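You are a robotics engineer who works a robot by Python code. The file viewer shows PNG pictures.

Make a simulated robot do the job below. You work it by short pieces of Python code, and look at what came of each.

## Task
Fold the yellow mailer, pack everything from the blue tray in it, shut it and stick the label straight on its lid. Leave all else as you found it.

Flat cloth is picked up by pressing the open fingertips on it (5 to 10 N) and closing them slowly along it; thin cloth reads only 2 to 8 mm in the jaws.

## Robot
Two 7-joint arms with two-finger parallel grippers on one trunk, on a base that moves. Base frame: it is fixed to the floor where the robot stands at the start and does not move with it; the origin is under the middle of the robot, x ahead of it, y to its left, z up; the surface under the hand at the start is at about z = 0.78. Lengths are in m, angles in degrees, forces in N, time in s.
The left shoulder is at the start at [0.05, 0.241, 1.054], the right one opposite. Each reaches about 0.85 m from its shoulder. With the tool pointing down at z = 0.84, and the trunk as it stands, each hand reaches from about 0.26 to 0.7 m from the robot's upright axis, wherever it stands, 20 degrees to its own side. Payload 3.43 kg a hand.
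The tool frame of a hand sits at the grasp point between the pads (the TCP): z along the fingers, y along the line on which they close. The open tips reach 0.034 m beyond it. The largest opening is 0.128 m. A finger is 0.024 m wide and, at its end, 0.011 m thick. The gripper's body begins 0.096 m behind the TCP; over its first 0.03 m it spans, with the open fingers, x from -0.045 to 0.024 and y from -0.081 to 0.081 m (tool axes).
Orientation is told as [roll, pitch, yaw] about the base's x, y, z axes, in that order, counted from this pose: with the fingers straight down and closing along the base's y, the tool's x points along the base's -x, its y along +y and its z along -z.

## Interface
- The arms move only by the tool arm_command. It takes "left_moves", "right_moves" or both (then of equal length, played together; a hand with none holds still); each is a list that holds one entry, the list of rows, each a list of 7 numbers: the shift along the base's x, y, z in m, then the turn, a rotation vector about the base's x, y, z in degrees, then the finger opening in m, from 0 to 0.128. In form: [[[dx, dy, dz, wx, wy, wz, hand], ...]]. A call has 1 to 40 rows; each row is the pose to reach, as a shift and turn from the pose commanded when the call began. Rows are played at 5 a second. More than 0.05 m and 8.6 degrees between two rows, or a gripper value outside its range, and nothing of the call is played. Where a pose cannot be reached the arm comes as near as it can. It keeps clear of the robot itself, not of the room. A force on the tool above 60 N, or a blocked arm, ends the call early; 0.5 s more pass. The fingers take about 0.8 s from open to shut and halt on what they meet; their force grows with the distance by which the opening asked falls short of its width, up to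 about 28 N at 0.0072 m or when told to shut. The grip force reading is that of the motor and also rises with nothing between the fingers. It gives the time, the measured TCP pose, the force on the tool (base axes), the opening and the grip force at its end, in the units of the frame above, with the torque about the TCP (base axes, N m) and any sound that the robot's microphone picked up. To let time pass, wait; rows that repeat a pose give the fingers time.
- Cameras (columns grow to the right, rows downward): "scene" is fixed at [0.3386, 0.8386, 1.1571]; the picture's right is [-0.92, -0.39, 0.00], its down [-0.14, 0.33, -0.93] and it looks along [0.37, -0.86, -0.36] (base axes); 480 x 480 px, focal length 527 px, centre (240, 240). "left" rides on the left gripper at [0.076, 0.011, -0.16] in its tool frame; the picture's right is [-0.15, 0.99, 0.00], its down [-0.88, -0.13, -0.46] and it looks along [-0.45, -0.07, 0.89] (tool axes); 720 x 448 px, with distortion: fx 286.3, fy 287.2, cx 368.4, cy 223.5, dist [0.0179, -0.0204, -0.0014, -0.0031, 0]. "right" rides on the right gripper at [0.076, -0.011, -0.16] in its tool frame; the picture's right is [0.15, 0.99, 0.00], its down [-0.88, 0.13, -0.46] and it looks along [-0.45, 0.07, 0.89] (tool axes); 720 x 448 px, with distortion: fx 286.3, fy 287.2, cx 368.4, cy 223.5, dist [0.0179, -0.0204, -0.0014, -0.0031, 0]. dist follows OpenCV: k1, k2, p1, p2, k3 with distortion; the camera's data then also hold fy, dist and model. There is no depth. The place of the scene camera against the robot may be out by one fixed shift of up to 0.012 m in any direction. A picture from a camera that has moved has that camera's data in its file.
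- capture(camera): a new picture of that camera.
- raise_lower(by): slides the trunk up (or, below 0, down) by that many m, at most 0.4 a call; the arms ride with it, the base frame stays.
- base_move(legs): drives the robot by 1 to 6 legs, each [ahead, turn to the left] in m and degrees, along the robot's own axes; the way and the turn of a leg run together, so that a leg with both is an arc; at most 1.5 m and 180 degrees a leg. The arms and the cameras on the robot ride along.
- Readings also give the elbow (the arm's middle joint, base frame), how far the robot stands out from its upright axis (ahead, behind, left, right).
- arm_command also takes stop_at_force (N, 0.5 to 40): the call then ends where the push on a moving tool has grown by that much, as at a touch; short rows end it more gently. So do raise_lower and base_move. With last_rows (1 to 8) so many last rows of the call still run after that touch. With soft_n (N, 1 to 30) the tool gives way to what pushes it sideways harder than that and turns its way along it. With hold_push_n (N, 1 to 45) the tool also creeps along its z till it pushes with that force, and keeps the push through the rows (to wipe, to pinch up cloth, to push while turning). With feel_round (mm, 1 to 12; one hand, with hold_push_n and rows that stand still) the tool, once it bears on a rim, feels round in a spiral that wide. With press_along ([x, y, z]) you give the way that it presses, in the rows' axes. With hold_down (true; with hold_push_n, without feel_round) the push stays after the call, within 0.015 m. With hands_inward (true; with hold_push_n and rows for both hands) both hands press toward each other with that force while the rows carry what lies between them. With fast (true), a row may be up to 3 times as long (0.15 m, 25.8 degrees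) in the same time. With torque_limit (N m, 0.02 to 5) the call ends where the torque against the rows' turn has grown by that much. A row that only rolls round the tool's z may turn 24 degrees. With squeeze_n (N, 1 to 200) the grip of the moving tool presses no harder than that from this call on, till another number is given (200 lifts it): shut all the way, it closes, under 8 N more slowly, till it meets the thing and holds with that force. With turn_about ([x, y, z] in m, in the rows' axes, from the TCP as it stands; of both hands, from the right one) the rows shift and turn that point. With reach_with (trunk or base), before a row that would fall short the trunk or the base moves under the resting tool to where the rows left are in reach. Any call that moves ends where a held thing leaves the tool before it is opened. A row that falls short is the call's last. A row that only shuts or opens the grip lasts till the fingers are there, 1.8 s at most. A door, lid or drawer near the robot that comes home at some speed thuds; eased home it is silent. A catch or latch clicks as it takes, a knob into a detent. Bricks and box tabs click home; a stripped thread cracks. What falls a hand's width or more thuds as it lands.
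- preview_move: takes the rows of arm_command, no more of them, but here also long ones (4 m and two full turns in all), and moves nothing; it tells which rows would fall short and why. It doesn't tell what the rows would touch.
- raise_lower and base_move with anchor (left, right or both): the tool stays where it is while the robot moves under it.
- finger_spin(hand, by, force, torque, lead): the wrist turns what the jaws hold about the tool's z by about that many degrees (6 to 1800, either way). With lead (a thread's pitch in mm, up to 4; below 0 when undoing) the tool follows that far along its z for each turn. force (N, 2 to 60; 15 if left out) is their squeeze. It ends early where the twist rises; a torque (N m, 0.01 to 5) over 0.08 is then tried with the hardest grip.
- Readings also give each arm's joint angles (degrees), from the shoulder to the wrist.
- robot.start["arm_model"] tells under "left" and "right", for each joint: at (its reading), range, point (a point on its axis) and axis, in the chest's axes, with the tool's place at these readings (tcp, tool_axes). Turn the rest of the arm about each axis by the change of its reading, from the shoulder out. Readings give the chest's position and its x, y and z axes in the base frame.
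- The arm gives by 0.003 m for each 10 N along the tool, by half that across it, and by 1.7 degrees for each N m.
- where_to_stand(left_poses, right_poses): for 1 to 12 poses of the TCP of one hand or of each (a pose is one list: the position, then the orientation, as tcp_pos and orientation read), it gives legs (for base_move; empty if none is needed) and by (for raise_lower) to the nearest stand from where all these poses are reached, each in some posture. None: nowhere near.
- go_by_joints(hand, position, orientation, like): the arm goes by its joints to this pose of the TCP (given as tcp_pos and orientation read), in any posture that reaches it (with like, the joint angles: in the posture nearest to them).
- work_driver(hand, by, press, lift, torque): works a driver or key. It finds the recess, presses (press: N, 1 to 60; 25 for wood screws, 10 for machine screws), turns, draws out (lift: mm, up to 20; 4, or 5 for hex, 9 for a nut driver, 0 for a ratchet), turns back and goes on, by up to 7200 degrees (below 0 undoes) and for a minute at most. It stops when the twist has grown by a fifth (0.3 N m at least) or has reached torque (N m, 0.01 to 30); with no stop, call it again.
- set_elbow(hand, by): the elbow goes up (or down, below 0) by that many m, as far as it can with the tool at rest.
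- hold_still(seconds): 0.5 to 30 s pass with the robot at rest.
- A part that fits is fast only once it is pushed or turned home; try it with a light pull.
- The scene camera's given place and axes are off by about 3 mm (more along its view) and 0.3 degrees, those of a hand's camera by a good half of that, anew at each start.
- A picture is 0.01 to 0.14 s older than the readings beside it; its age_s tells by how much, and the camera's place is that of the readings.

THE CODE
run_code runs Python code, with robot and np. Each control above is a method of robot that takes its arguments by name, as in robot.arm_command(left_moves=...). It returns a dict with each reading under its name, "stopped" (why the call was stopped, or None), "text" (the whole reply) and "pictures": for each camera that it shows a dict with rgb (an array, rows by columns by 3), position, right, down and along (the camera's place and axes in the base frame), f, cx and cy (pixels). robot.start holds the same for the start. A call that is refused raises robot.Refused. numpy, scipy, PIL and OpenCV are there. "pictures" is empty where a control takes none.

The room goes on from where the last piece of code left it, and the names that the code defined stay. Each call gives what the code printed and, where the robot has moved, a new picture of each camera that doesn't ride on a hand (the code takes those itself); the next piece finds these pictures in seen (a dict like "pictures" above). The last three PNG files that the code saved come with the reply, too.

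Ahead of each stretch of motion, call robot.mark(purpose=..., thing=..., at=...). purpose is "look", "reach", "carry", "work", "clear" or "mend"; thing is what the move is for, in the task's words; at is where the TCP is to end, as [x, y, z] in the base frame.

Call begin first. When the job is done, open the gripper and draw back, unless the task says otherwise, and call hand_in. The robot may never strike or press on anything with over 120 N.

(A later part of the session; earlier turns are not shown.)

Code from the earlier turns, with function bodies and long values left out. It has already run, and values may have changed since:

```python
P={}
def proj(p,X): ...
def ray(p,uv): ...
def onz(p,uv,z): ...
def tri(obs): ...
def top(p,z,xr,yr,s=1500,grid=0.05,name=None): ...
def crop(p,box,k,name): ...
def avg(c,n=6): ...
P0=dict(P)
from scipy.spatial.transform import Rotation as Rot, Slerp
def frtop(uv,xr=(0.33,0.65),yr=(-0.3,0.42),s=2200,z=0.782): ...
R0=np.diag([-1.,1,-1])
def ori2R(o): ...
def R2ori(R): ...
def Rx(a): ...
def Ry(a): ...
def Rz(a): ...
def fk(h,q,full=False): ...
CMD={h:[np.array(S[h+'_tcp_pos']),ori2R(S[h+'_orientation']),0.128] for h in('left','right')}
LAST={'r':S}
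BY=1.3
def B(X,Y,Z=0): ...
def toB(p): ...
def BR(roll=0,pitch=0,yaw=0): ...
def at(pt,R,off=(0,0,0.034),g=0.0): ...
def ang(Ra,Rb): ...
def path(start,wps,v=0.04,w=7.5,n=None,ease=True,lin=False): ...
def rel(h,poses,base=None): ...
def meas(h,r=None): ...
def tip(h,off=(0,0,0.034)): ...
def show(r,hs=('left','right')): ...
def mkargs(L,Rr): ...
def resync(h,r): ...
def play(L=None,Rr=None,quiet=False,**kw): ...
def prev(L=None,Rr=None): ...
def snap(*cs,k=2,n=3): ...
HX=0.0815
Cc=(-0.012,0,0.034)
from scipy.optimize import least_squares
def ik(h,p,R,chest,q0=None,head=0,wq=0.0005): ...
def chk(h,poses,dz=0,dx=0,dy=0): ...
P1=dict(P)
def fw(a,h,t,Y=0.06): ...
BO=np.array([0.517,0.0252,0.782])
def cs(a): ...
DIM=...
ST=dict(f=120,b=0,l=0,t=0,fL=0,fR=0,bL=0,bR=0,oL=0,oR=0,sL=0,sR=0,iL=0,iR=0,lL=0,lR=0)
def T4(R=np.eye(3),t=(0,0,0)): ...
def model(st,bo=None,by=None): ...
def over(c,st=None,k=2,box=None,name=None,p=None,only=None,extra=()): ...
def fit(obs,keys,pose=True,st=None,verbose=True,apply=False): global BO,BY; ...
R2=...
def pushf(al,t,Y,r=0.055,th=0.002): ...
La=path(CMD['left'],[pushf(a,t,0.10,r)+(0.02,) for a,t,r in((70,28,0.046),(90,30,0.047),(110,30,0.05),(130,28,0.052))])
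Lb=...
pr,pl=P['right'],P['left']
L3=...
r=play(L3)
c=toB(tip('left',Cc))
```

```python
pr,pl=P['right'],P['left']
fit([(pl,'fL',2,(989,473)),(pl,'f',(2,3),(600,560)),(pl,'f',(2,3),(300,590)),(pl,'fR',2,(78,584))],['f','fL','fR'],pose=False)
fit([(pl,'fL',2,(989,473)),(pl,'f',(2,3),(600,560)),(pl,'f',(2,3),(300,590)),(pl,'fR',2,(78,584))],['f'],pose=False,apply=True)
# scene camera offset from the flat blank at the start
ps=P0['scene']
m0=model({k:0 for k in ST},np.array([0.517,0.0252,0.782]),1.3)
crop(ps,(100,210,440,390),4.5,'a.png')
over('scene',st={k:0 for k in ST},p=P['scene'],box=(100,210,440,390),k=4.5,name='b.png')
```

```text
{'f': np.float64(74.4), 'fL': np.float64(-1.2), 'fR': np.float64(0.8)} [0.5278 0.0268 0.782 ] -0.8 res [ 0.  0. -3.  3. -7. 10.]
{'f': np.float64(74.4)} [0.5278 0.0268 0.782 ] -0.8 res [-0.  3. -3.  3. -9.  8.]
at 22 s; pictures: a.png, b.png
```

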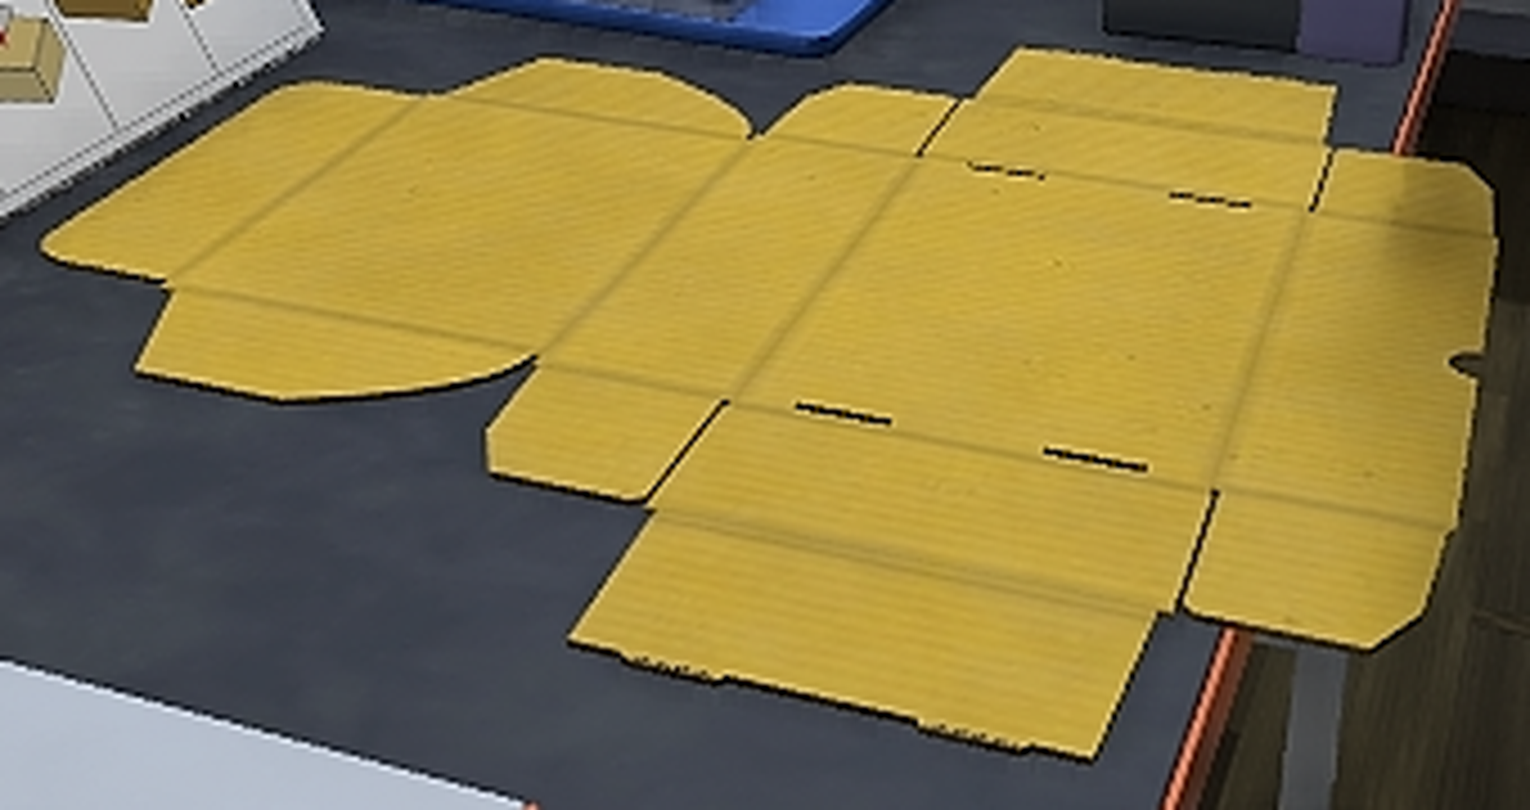

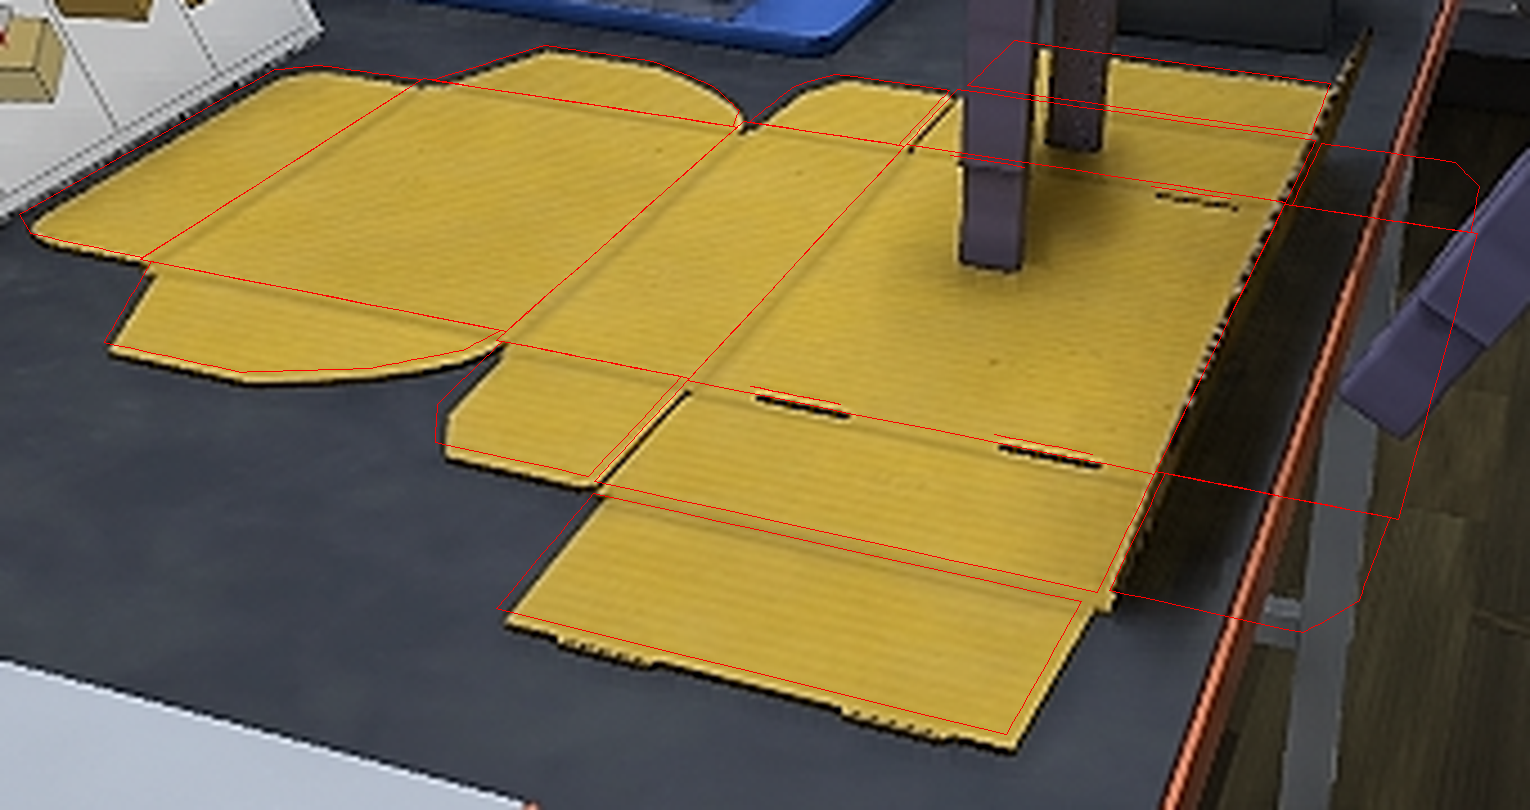

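```python
ps=P0['scene']
def c45(u,v): return np.array([u/4.5+100-0.5,v/4.5+210-0.5])
bo0=np.array([0.517,0.0252,0.783]); m0=model({k:0 for k in ST},bo0,1.3)
pts=[(m0['iL'][2],c45(569,638)),(m0['iL'][3],c45(1092,755)),(m0['iR'][2],c45(1020,48)),(m0['iR'][3],c45(1336,87)),
     (m0['slotL1'].mean(0),c45(843,413)),(m0['slotL-1'].mean(0),c45(1096,458)),(m0['slotR1'].mean(0),c45(1007,171)),(m0['slotR-1'].mean(0),c45(1210,200)),
     (m0['f'][2],c45(1453,528)),(m0['f'][3],c45(1497,240)),(m0['bL'][2],c45(489,470)),(m0['l'][1],c45(540,355)),(m0['l'][0],c45(752,138))]
def adj(p,x):
    q=dict(p); Q=Rot.from_rotvec(np.radians(x[3:6])).as_matrix(); q['position']=p['position']+np.array(x[:3])/1000
    for k in('right','down','along'): q[k]=Q@p[k]
    return q
def res(x):
    q=adj(ps,x); return np.r_[np.concatenate([proj(q,X)-uv for X,uv in pts])/0.5,x[:3]/8,x[3:]/0.3]
s=least_squares(res,np.zeros(6)); SCX=s.x; print(SCX.round(2),(res(s.x)*0.5).round(1))
_avg=avg
def avg(c,n=3):
    p=_avg(c,n); return adj(p,SCX) if c=='scene' else p
P0['scene']=adj(ps,SCX)
q=P0['scene']
for nm,uv in dict(lidfarL=(170,284),lidfarR=(430,96),flapL1=(137,371),flapL2=(283,398),tuckL=(42,244),flapR1=(545,58),flapR2=(660,72)).items():
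    X=onz(q,c45(*uv),0.783); print(nm,(Rz(1.3).T@(X-bo0)).round(4))
def touch(c,n,R,g=0.0,th=0.0015,ft=0.010):
    """closed tips placed so that they just touch the plane through c (outer normal n), tip centre over c"""
    sup=0.012*abs(R[:,0]@n)+(g/2+ft)*abs(R[:,1]@n)
    return at(c+(sup+th)*n,R,(0,0,0.034),g)
def earpose(sx,sy,wall,phi,R,r=0.055,h=0.02):
    M=Rz(BY)@Ry(-sx*wall); o=B(sx*DIM['hx'],sy*DIM['ey'],0)
    E=M@Rx(sy*phi); c=o+E@np.array([sx*h,sy*r,0]); n=E@np.array([0,0,-1.])
    return touch(c,n,R)
La=path(CMD['left'],[earpose(-1,1,74,-18,BR(-4,-22,0),0.05,0.03)+(0.03,)]+[earpose(-1,1,w,ph,BR(ro,pi,0),r_,0.02)+(0.02,) for w,ph,ro,pi,r_ in((76,0,-5,-22,0.055),(78,25,-8,-20,0.055),(78,50,-10,-17,0.055),(76,75,-12,-14,0.055),(74,100,-14,-11,0.055),(72,122,-15,-8,0.055))])
Lb=path(La[-1],[earpose(-1,1,w,ph,BR(ro,pi,0),r_,0.02) for w,ph,ro,pi,r_ in((71,135,-15,-6,0.055),(70,146,-15,-5,0.055),(69,156,-15,-4,0.055))],v=0.008,ease=False)
prev(La+Lb)
for p_ in La+Lb: print(toB(p_[0]+p_[1][:,2]*0.034).round(3),end='')
```

```text
[ 0.13  2.08  7.43  0.12 -0.03  0.05] [-0.1  0.   0.1  0.1 -0.4  0.1 -0.1  0.  -0.2  0.1 -0.3  0.2 -0.3  0.1
  0.1  0.   0.2  0.1  0.2 -0.5 -0.6 -0.4  1.1 -0.5  0.1  0.5  0.   0.1
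  0.5  0.2 -0.1  0.1]
lidfarL [0.3154 0.1132 0.    ]
lidfarR [ 0.3161 -0.113   0.    ]
flapL1 [0.2862 0.1814 0.    ]
flapL2 [ 0.2275  0.1805 -0.    ]
tuckL [ 0.3838  0.0991 -0.    ]
flapR1 [ 0.2879 -0.1823  0.    ]
flapR2 [ 0.2282 -0.184   0.    ]
16 rows: every row is in reach
[-0.136  0.126  0.031][-0.127  0.152  0.024][-0.116  0.168  0.019][-0.1    0.177  0.016][-0.083  0.179  0.02 ][-0.066  0.177  0.024][-0.051  0.168  0.027][-0.04   0.153  0.031][-0.034  0.135  0.034][-0.034  0.116  0.036][-0.035  0.107  0.036][-0.038  0.1    0.036][-0.041  0.094  0.035][-0.045  0.088  0.034][-0.05   0.083  0.033][-0.055  0.078  0.032]
at 22 s; pictures: scene
```

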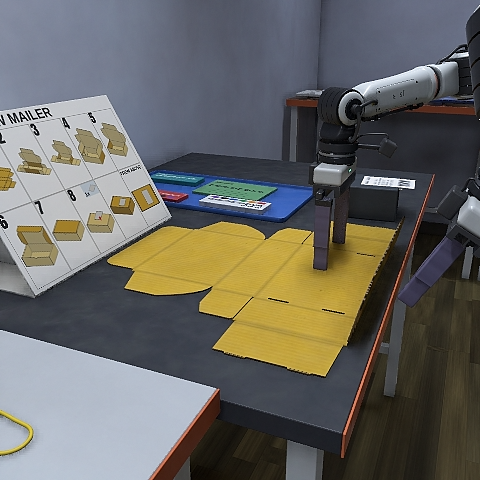

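```python
robot.mark(purpose="work",thing="fold the yellow mailer's left front ear in",at=Lb[-1][0].round(3).tolist())
r=play(La)
r=play(Lb+[Lb[-1]]*2,stop_at_force=4)
snap('right','left','scene')
ST.update(f=70,fL=150); over('right'); over('left'); over('scene',box=(280,160,480,400),k=4)
```

```text
t 24.2 stopped: None
  left [0.4872, 0.1401, 0.8482] [-15.0, -8.4, -1.0] F [-0.2, 0.8, 0.5] M [0.06, 0.01, 0.01] open 0.0 19.0 q [97, 42, -113, 102, -87, 54, -124]
  > left joints allow a turn about the tool's z of: [40.0, -310.0]
t 26.1 stopped: None
  left [0.4697, 0.1137, 0.8459] [-15.3, -4.4, -1.0] F [0.1, 1.2, 0.9] M [0.03, 0.01, 0.02] open 0.0 19.1 q [97, 38, -114, 102, -84, 55, -121]
  > left joints allow a turn about the tool's z of: [50.0, -310.0]
at 26 s; pictures: scene, right.png, left.png, scene.png
```

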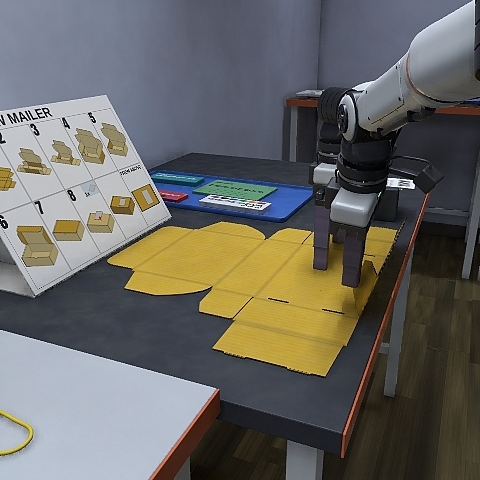

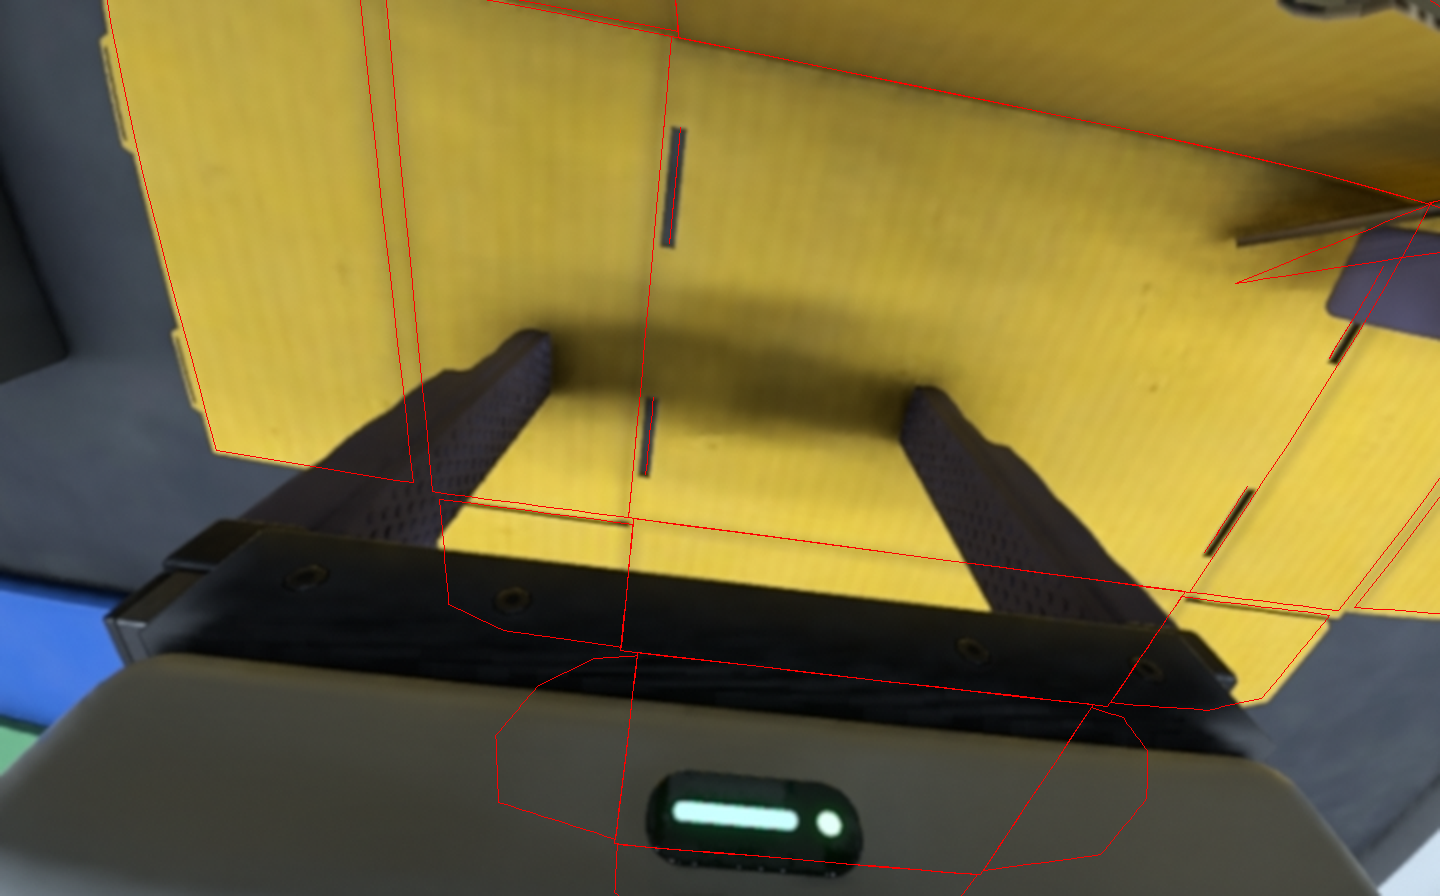

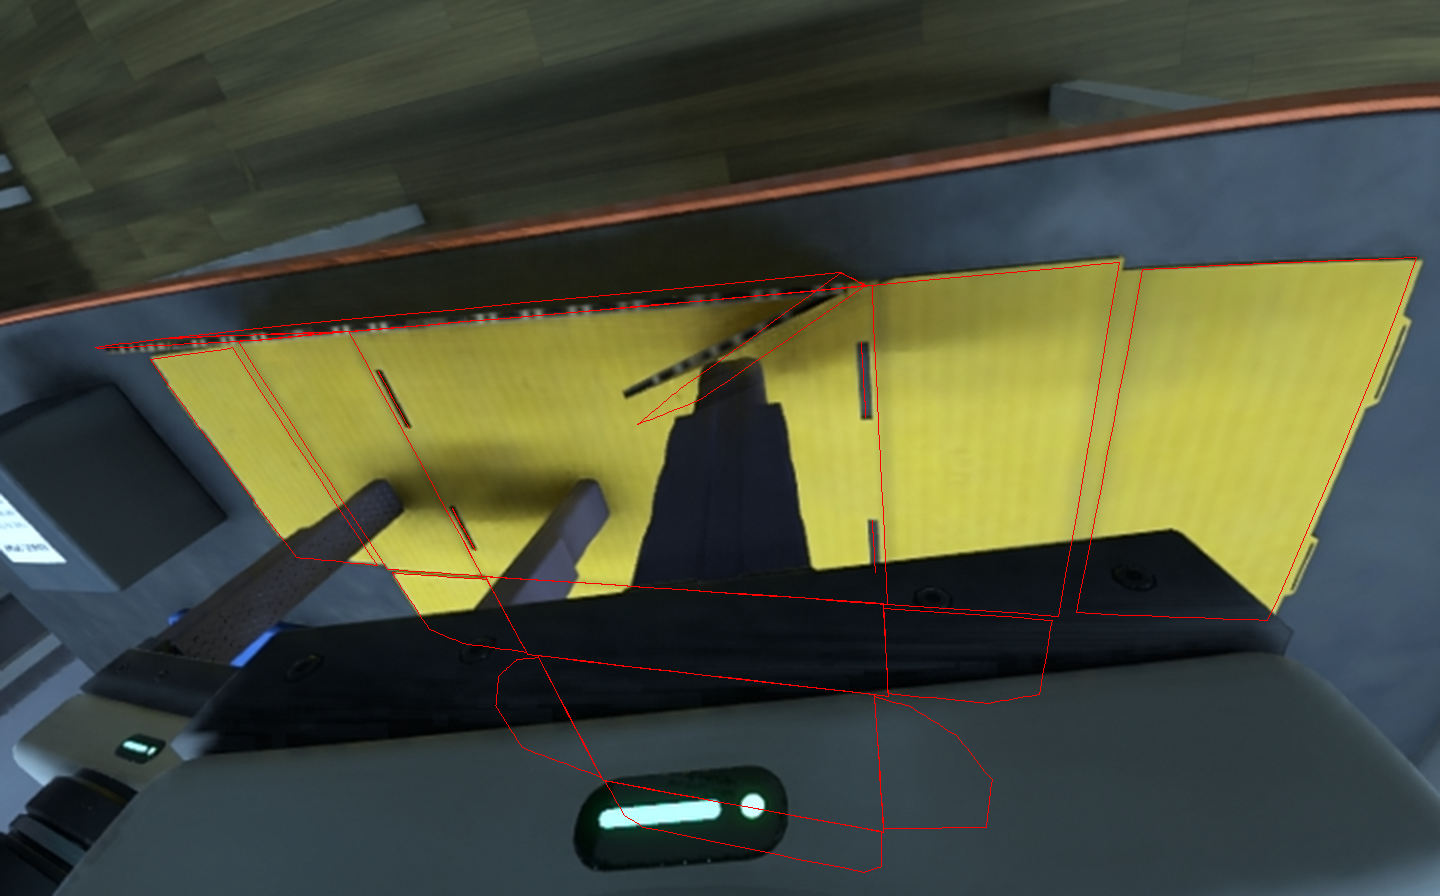

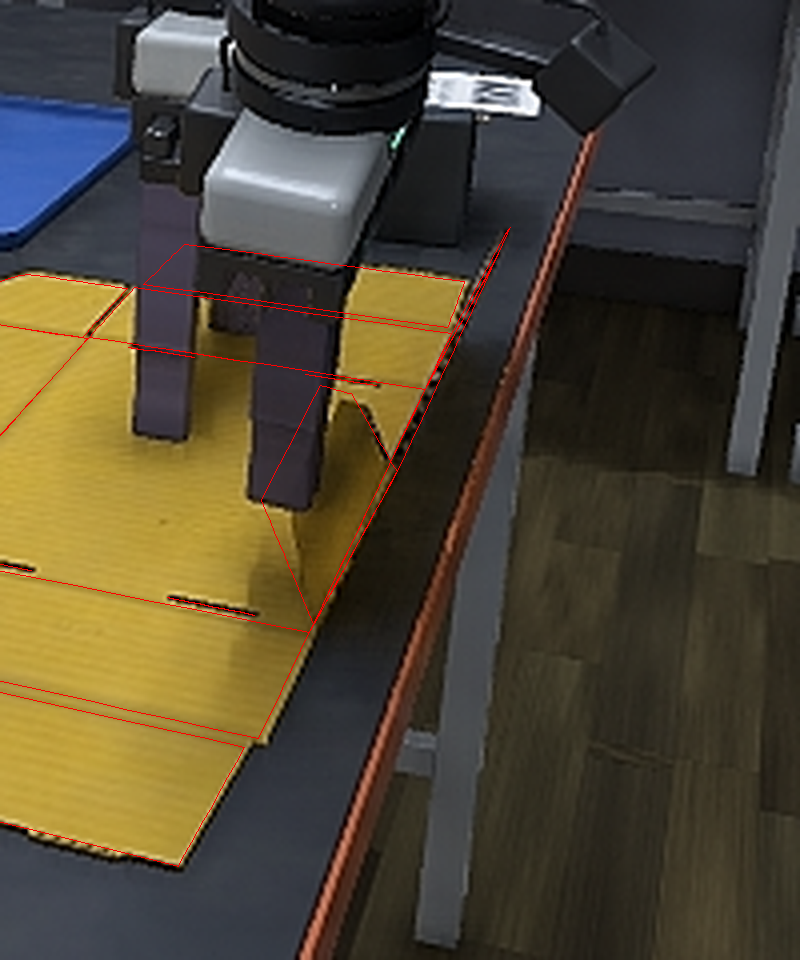

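```python
pl=P['left'];pr=P['right']
fit([(pl,'fL',1,(625,395)),(pl,'f',(2,3),(700,302)),(pl,'f',(2,3),(300,333)),(pr,'fL',1,(1238,243))],['f','fL'],pose=False,apply=True)
L4=path(CMD['left'],[earpose(-1,1,73,ph,BR(ro,pi,ya),r_,h_)+(0.022,) for ph,ro,pi,ya,r_,h_ in((135,-15,-6,0,0.056,0.02),(110,-16,-6,0,0.058,0.022),(85,-18,-5,4,0.062,0.028))]+[at(B(-0.02,0.19,0.07),BR(-22,0,15))+(0.03,)])
prev(L4)
robot.mark(purpose="clear",thing="yellow mailer's left front ear",at=L4[-1][0].round(3).tolist())
r=play(L4)
snap('right','left','scene')
ST.update(f=74,fL=95); over('right'); over('left'); over('scene',box=(280,160,480,400),k=4)
```

```text
{'f': np.float64(71.4), 'fL': np.float64(159.8)} [0.5278 0.0268 0.782 ] -0.8 res [ 61. -24.  -7.  -2. -12.  -1.]
7 rows: every row is in reach
t 28.0 stopped: None
  left [0.5066, 0.2281, 0.8834] [-22.3, -0.5, 13.7] F [0.3, -0.1, -0.8] M [0.03, -0.04, 0.0] open 0.0 20.1 q [97, 54, -109, 94, -71, 59, -133]
  > left joints allow a turn about the tool's z of: [40.0, -320.0]
at 28 s; pictures: scene, right.png, left.png, scene.png
```

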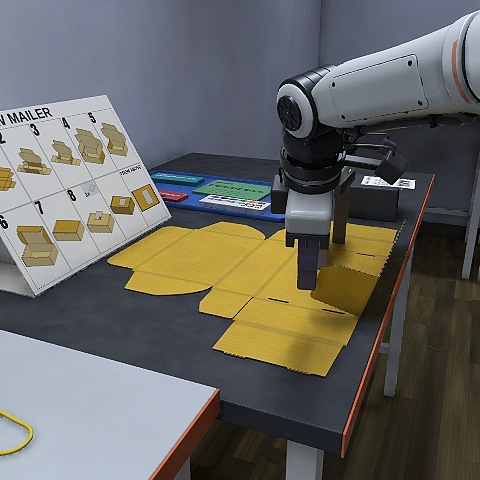

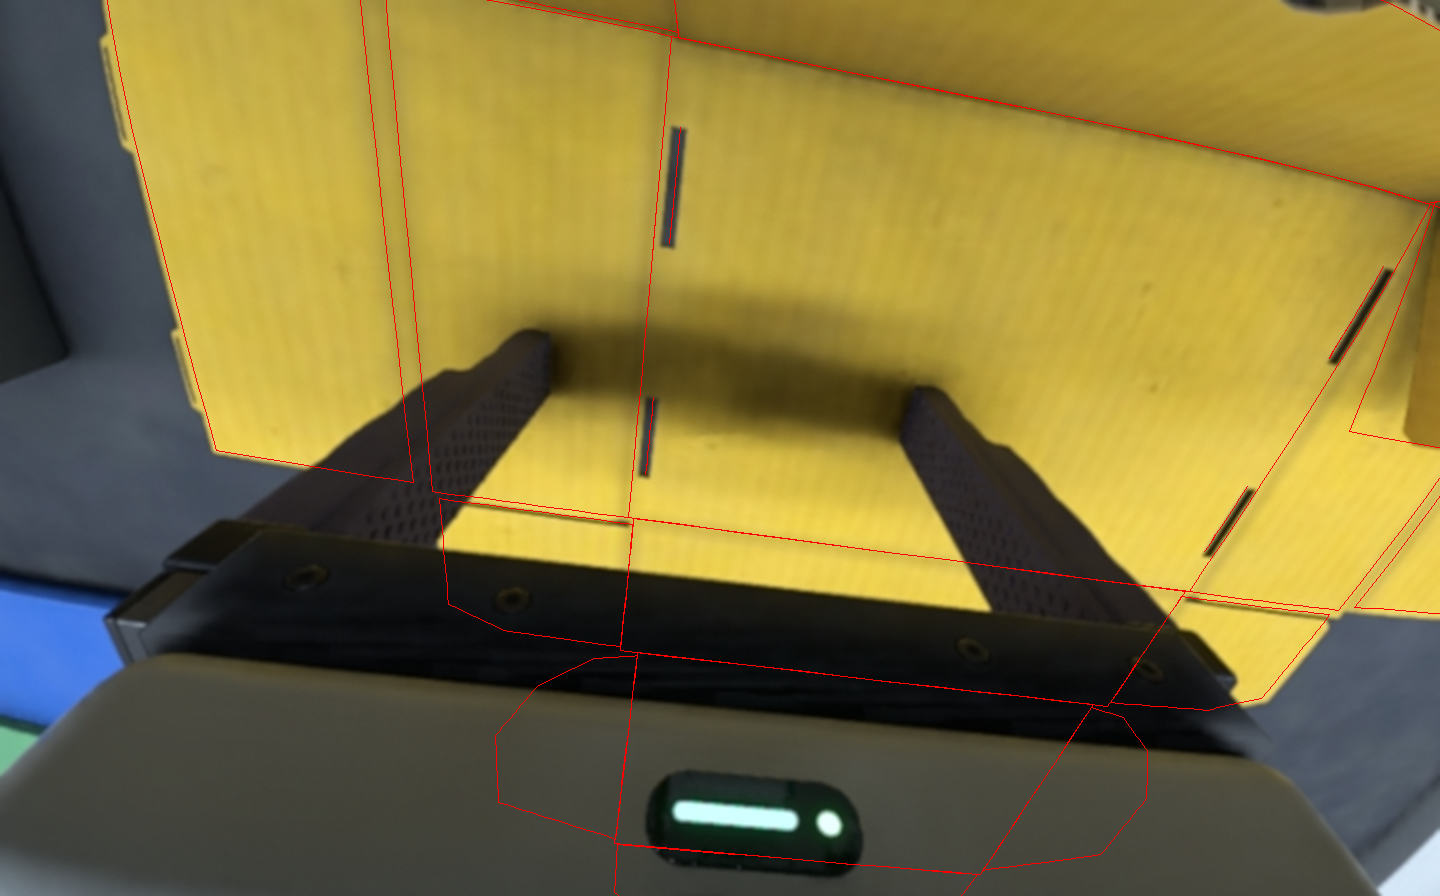

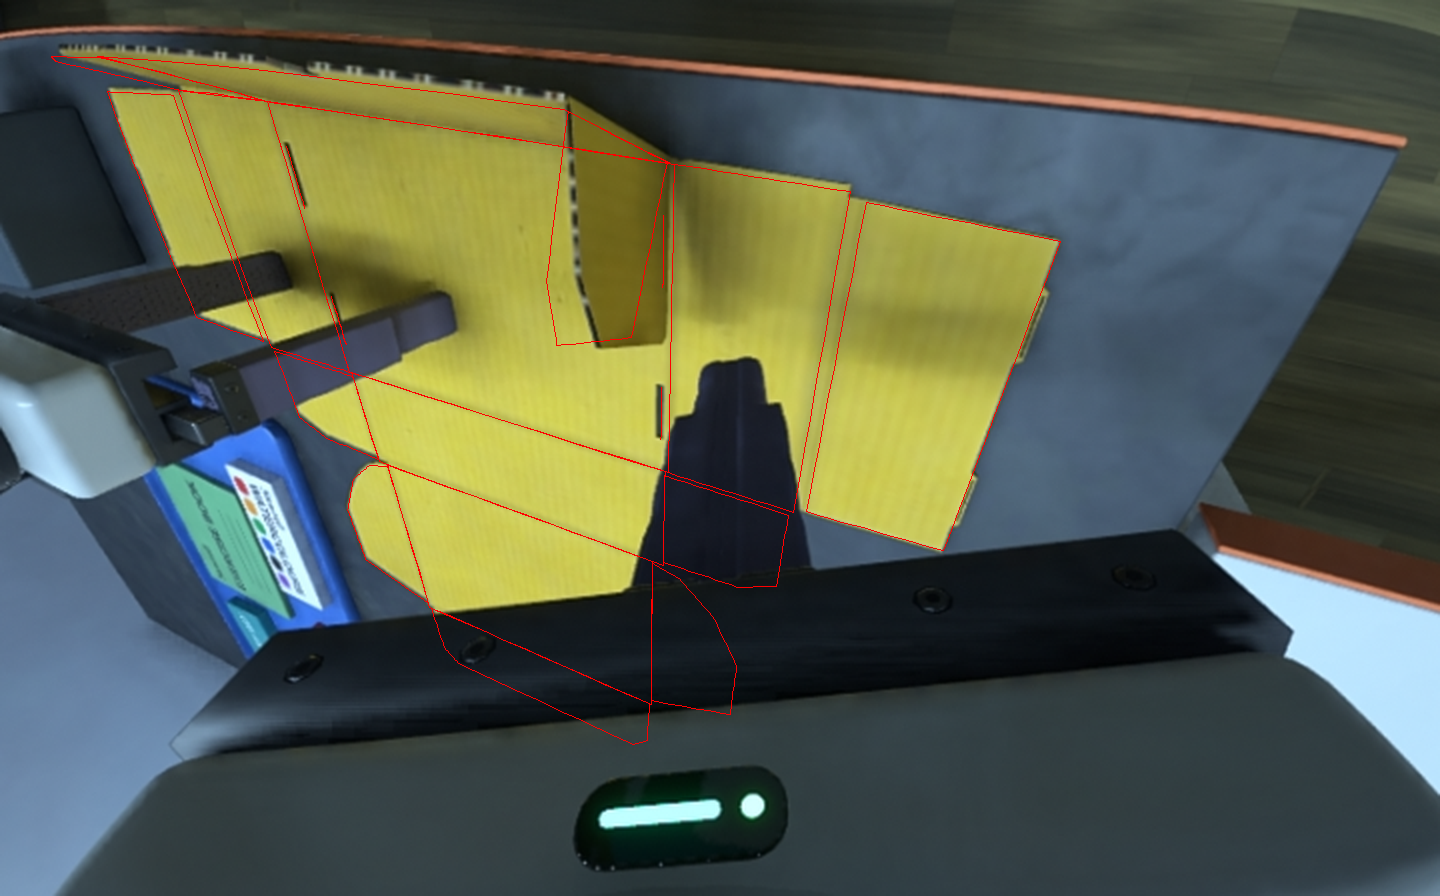

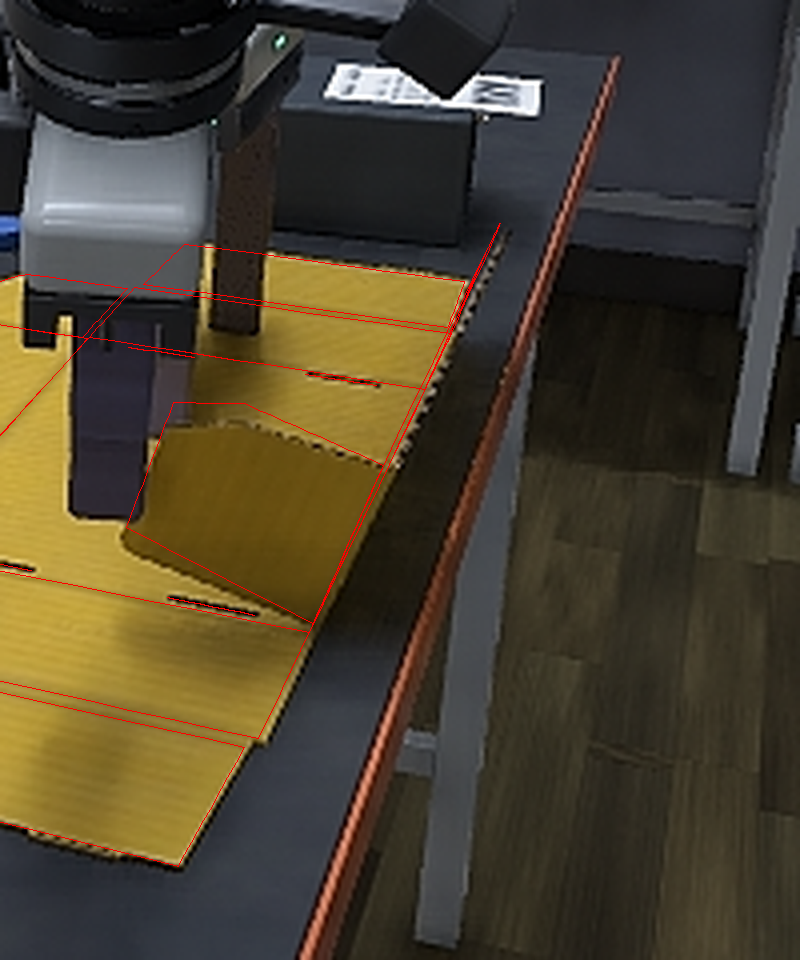

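```python
pl=P['left'];pr=P['right']
fit([(pl,'fL',2,(597,347)),(pl,'fL',3,(579,280)),(pl,'fL',1,(665,343)),(pl,'f',2,(567,97)),(pl,'f',(2,3),(330,67))],['f','fL'],pose=False,apply=True)
h2=lambda u,v:np.array([u/2-0.5,v/2-0.5])
a,b=P0['right'],P1['right']; c_=P1['left']
for nm,o in dict(labNR=[(a,h2(130,246)),(b,h2(273,222)),(c_,h2(16,434))],labNL=[(a,h2(287,255)),(b,h2(395,229)),(c_,h2(86,416))],labFR=[(a,h2(208,456)),(b,h2(319,391)),(c_,h2(103,546))],dispNL=[(a,h2(415,296)),(b,h2(477,266)),(c_,h2(205,413))]).items(): print(nm,tri(o))
print('disp far-left foot',onz(c_,h2(272,508),0.78),'table corner',onz(c_,h2(985,247),0.78),onz(pl,h2(1403,142),0.78),onz(pl,h2(700,62),0.78))
print('other table',tri([(pl,h2(1200,505)),(P0['scene'],np.array([219.5,388]))]))
crop(pl,(40,190,200,340),6,'a.png')
```

```text
{'f': np.float64(71.5), 'fL': np.float64(80.3)} [0.5278 0.0268 0.782 ] -0.8 res [ 1.  2. -2. -2.  1.  3. -3.  0.  1.]
labNR (array([ 0.43579834, -0.41239708,  0.84736373]), [array([ 0.3, -0.7]), array([-0.3, -0.5]), array([0.3, 0.8])])
labNL (array([ 0.42831629, -0.33159285,  0.85190071]), [array([-0.4, -0.5]), array([0.1, 0. ]), array([0.2, 0.3])])
labFR (array([ 0.54732533, -0.39604537,  0.85603773]), [array([-0.5, -1.3]), array([ 0.7, -1.1]), array([0.2, 1.8])])
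dispNL (array([ 0.4609906 , -0.30979016,  0.77933096]), [array([-1. , -0.6]), array([0.6, 0.3]), array([0.1, 0.2])])
disp far-left foot [ 0.5660333  -0.30050016  0.78      ] table corner [0.41587688 0.39306447 0.78      ] [0.41283371 0.39291089 0.78      ] [0.41093901 0.16210037 0.78      ]
other table (array([0.55017089, 0.39243603, 0.78948135]), [array([-2.3,  7.9]), array([4.6, 3.5])])
at 28 s; pictures: a.png
```

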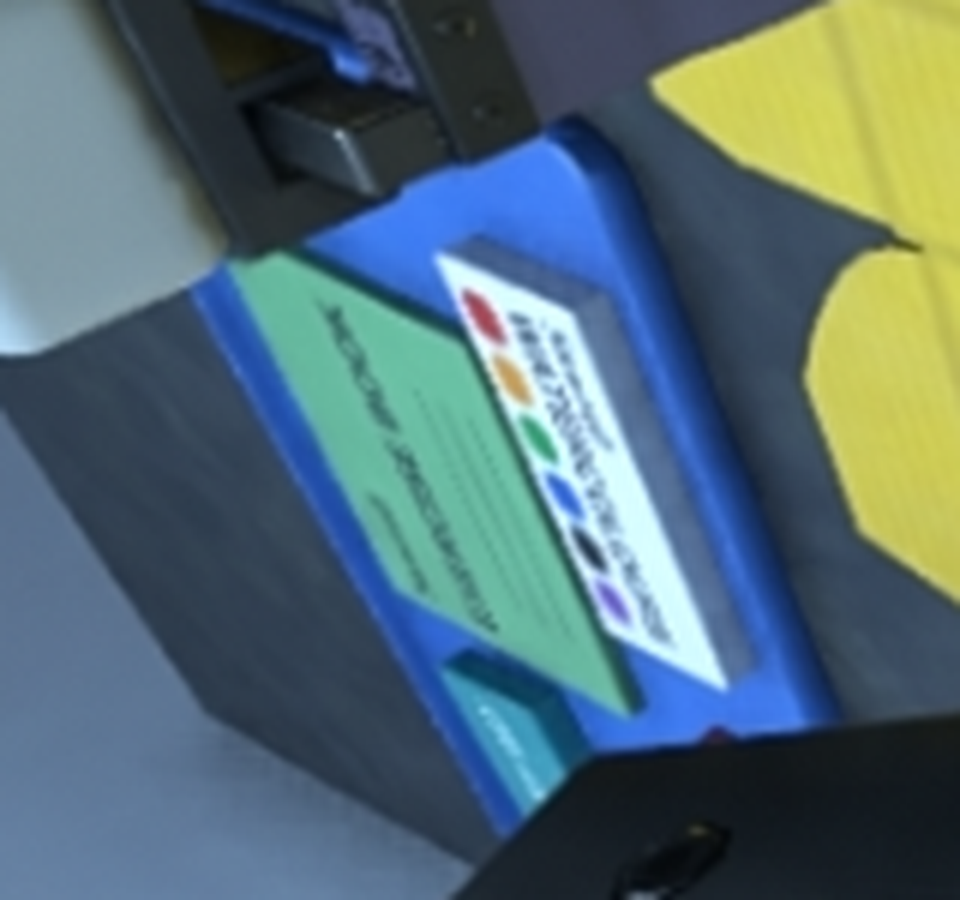

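```python
BOn=np.array([0.453,0.071,0.782])
def Bn(X,Y,Z=0): return BOn+np.array([X,Y,Z])
def side(tau,yaw,sy=1,spin=0): return Rz(BY+sy*yaw)@Rx(-sy*tau)@Rz(sy*(90+spin))@R0
for yaw in (20,30):
  print('yaw',yaw)
  chk('left',[at(Bn(0.12,0.24,0.05),side(50,yaw)),at(Bn(0.128,0.215,0.016),side(60,yaw)),at(Bn(0.135,0.105,0.016),side(60,yaw-5)),at(Bn(0.125,0.105,0.04),side(60,10)),at(Bn(0.093,0.105,0.058),side(60,-3)),at(Bn(0.05,0.105,0.048),side(55,-5))])
chk('right',[at(Bn(-0.06,0.0,0.0),BR(0,-15)),at(Bn(-0.06,0.0,-0.01),BR(0,-30)),at(Bn(0.015,0.01,0.0),BR(0,-30)),at(Bn(-0.06,-0.25,-0.03),BR(35,0))])
```

```text
yaw 20
    [0.564 0.336 0.854] [ -0.  50. 109.] [  79   58 -103   60  -29   61  -95] err 0.000 0.0 elbow [0.23 0.49 1.11]
    [0.571 0.314 0.815] [ -0.  60. 109.] [  67   51  -95   49  -17   64 -108] err 0.000 0.0 elbow [0.24 0.47 1.07]
    [0.581 0.205 0.815] [ -0.  60. 104.] [  69   45  -97   57  -20   54 -103] err 0.000 0.0 elbow [0.27 0.45 1.07]
    [0.573 0.205 0.839] [-0. 60. 99.] [  72   45  -98   57  -21   60 -102] err 0.000 0.0 elbow [0.27 0.45 1.08]
    [0.548 0.205 0.857] [-0. 60. 86.] [  75   42  -99   50  -23   75 -107] err 0.000 0.0 elbow [0.28 0.43 1.09]
    [0.506 0.204 0.85 ] [-0. 55. 84.] [  78   50 -102   68  -29   67 -103] err 0.000 0.0 elbow [0.26 0.46 1.1 ]
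yaw 30
    [0.56  0.334 0.854] [ -0.  50. 119.] [  82   64 -107   73  -29   46  -86] err 0.000 0.0 elbow [0.2  0.51 1.13]
    [0.567 0.312 0.815] [ -0.  60. 119.] [  67   60  -98   66  -14   47 -104] err 0.000 0.0 elbow [0.21 0.5  1.08]
    [0.576 0.203 0.815] [ -0.  60. 114.] [  70   51 -101   72  -17   37  -99] err 0.000 0.0 elbow [0.24 0.47 1.08]
    [0.573 0.205 0.839] [-0. 60. 99.] [  74   45 -101   57  -19   60 -103] err 0.000 0.0 elbow [0.27 0.45 1.08]
    [0.548 0.205 0.857] [-0. 60. 86.] [  76   41 -102   50  -21   75 -108] err 0.000 0.0 elbow [0.29 0.43 1.09]
    [0.506 0.204 0.85 ] [-0. 55. 84.] [  79   49 -105   68  -27   67 -104] err 0.000 0.0 elbow [0.26 0.46 1.11]
    [0.384 0.071 0.815] [ -0. -15.  -1.] [  77    1  -99   98 -118   86  -79] err 0.000 0.0 elbow [ 0.35 -0.23  1.08]
    [0.376 0.071 0.801] [  0. -30.  -1.] [  77   -3 -108  105 -135   90  -64] err 0.000 0.0 elbow [ 0.35 -0.21  1.08]
    [0.451 0.081 0.811] [  0. -30.  -1.] [  79   -2 -105   92 -131   82  -76] err 0.000 0.0 elbow [ 0.35 -0.21  1.09]
    [ 0.393 -0.198  0.78 ] [35.  0. -1.] [  58   66  -85  107  -78   50 -152] err 0.000 0.0 elbow [ 0.17 -0.52  1.08]
at 28 s; pictures: none, as the robot has not moved
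```

```python
p,R=meas('right'); c=CMD['right']
c[0]=c[0].copy()
goal=c[0]+np.array([-0.073,0.044,0]); Rg=Rz(0.3)@c[1]
R3=path(c,[(goal,Rg,0.128)],v=0.013)
prev(None,R3)
robot.mark(purpose="carry",thing="yellow mailer, slide it to the table's edge",at=goal.round(3).tolist())
r=play(None,R3,hold_push_n=10,hold_down=True)
snap('right','left','scene')
BO=BO+[-0.073,0.044,0]; BY=-0.5
over('right'); over('left'); over('scene',box=(160,160,480,400),k=4)
```

```text
8 rows: every row is in reach
t 30.0 stopped: None
  right [0.4716, -0.0198, 0.8168] [0.0, -0.5, 0.6] F [4.0, -1.7, 10.3] M [-0.07, 0.0, 0.03] open 0.1282 0.0 q [80, 13, -94, 83, -100, 82, -110]
  > right joints allow a turn about the tool's z of: [300.0, -60.0]
at 30 s; pictures: scene, right.png, left.png, scene.png
```

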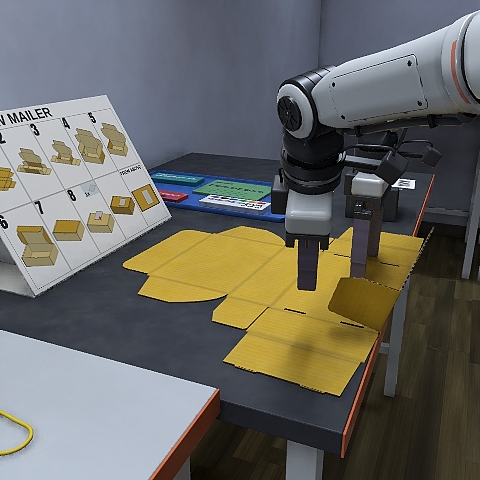

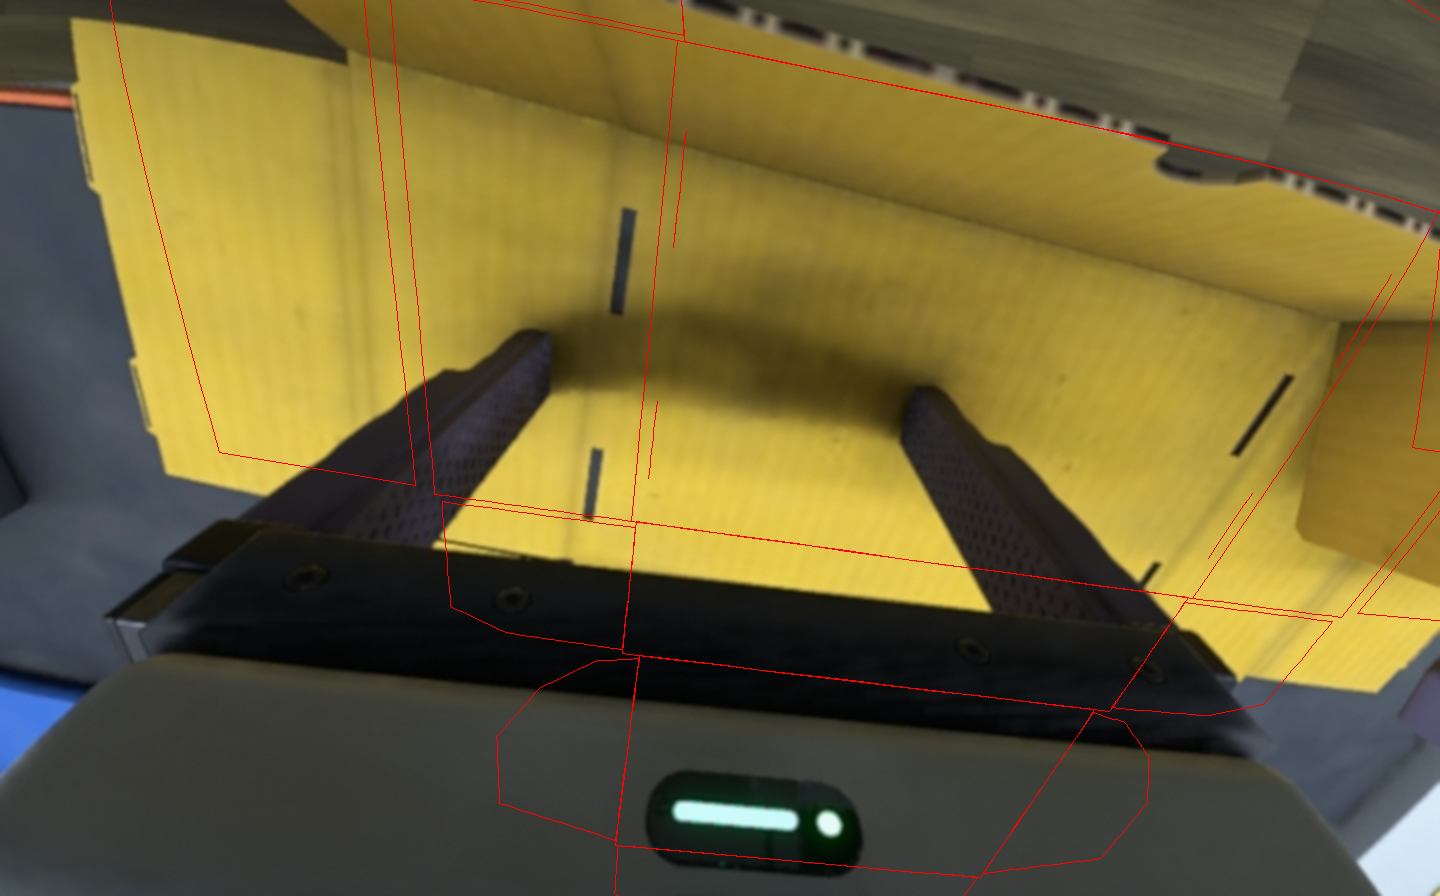

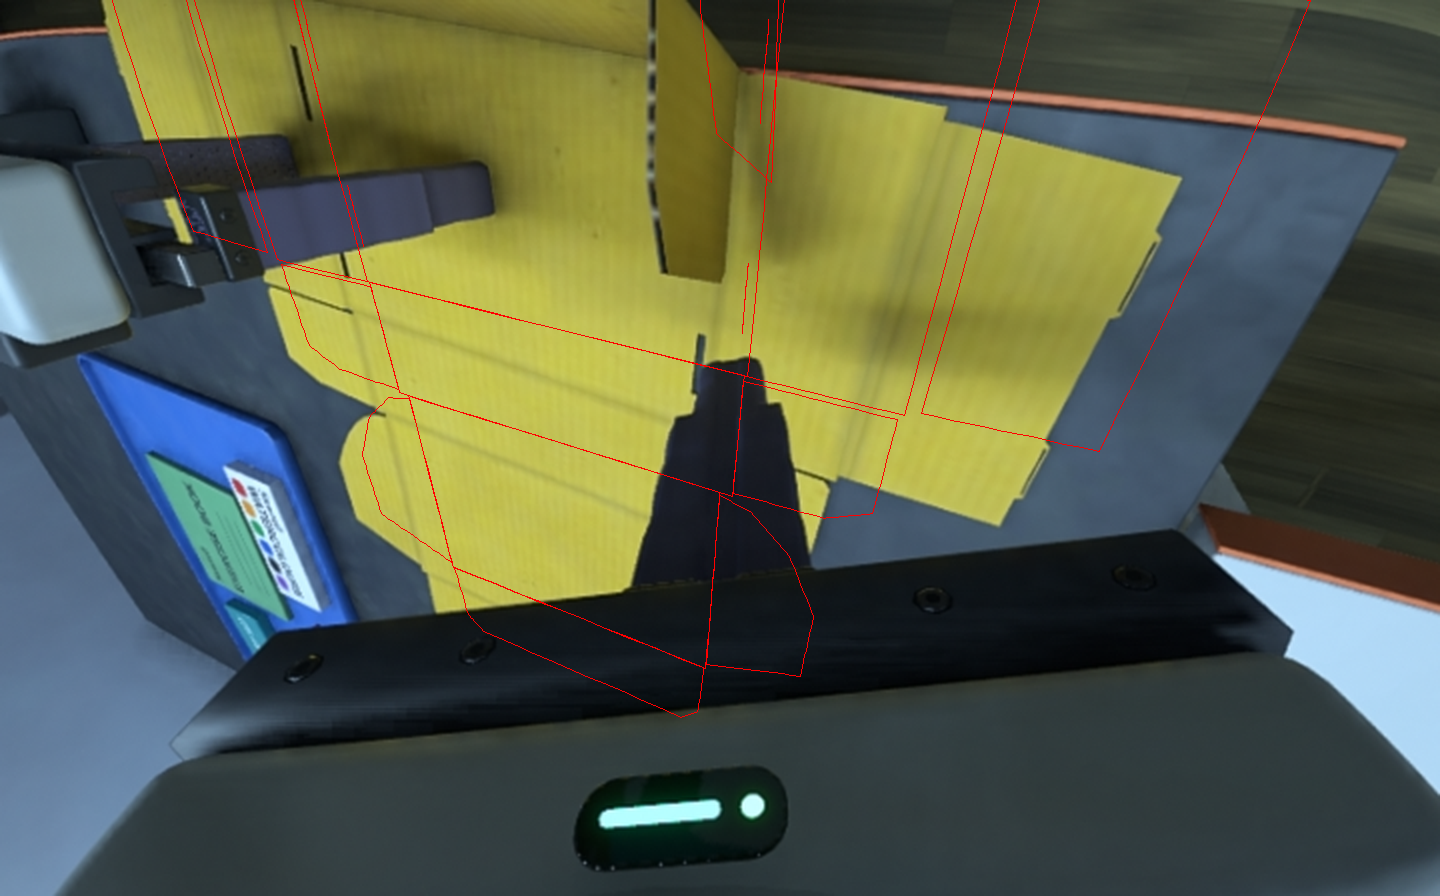

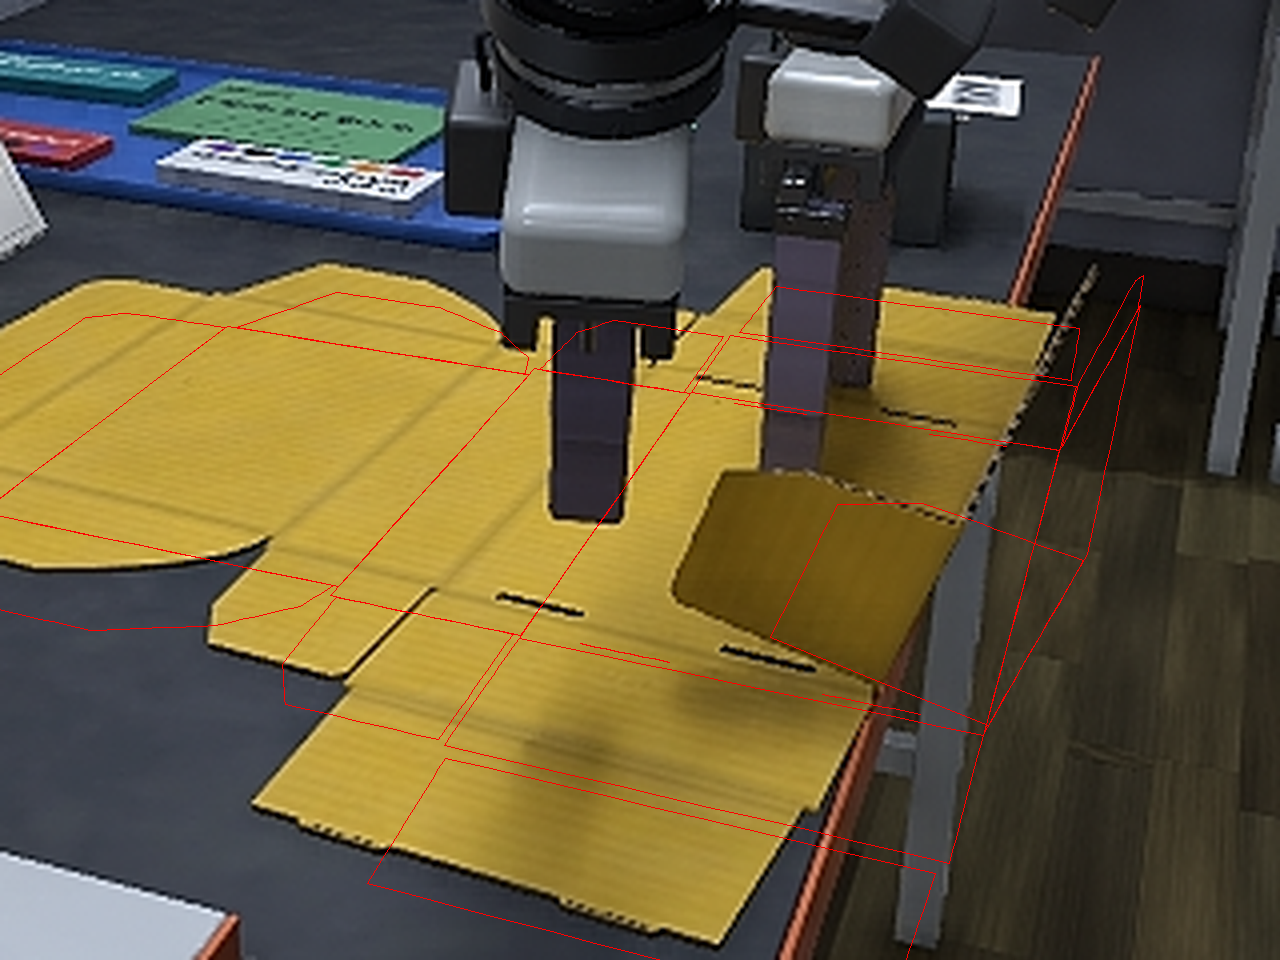

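```python
pl=P['left'];pr=P['right']
fit([(pr,'slotR-1',1,(629,209)),(pr,'slotR-1',0,(616,314)),(pr,'slotR1',0,(597,449)),(pr,'slotR1',1,(588,519)),(pr,'slotL-1',1,(1290,376)),(pr,'slotL-1',0,(1235,455)),(pr,'iR',3,(72,19)),(pr,'iR',2,(165,473)),(pl,'iL',3,(1181,178)),(pl,'iL',2,(1001,525)),(pl,'fL',2,(664,273)),(pl,'fL',1,(723,282)),(pr,'f',(2,3),(950,75))],['f','fL'],apply=True)
print('R fingers',toB(tip('right',(0,0.069,0.034))),toB(tip('right',(0,-0.069,0.034))))
print(LAST['r']['chest position'])
over('scene',box=(100,160,480,400),k=4)
```

```text
{'f': np.float64(72.3), 'fL': np.float64(79.4)} [0.4861 0.0517 0.782 ] -4.14 res [ 1.  0.  0. -2.  1.  1.  0.  1. -1. -1. -1. -1. -0. -1.  2.  0. -0. -1.
 -1. -0.  0.  0. -0.  1. -0.]
R fingers [-0.01469688 -0.00355237  0.00080129] [-0.00328657 -0.14107984  0.00080129]
[-0.0005, 0.0003, 1.1515]
at 30 s; pictures: scene.png
```

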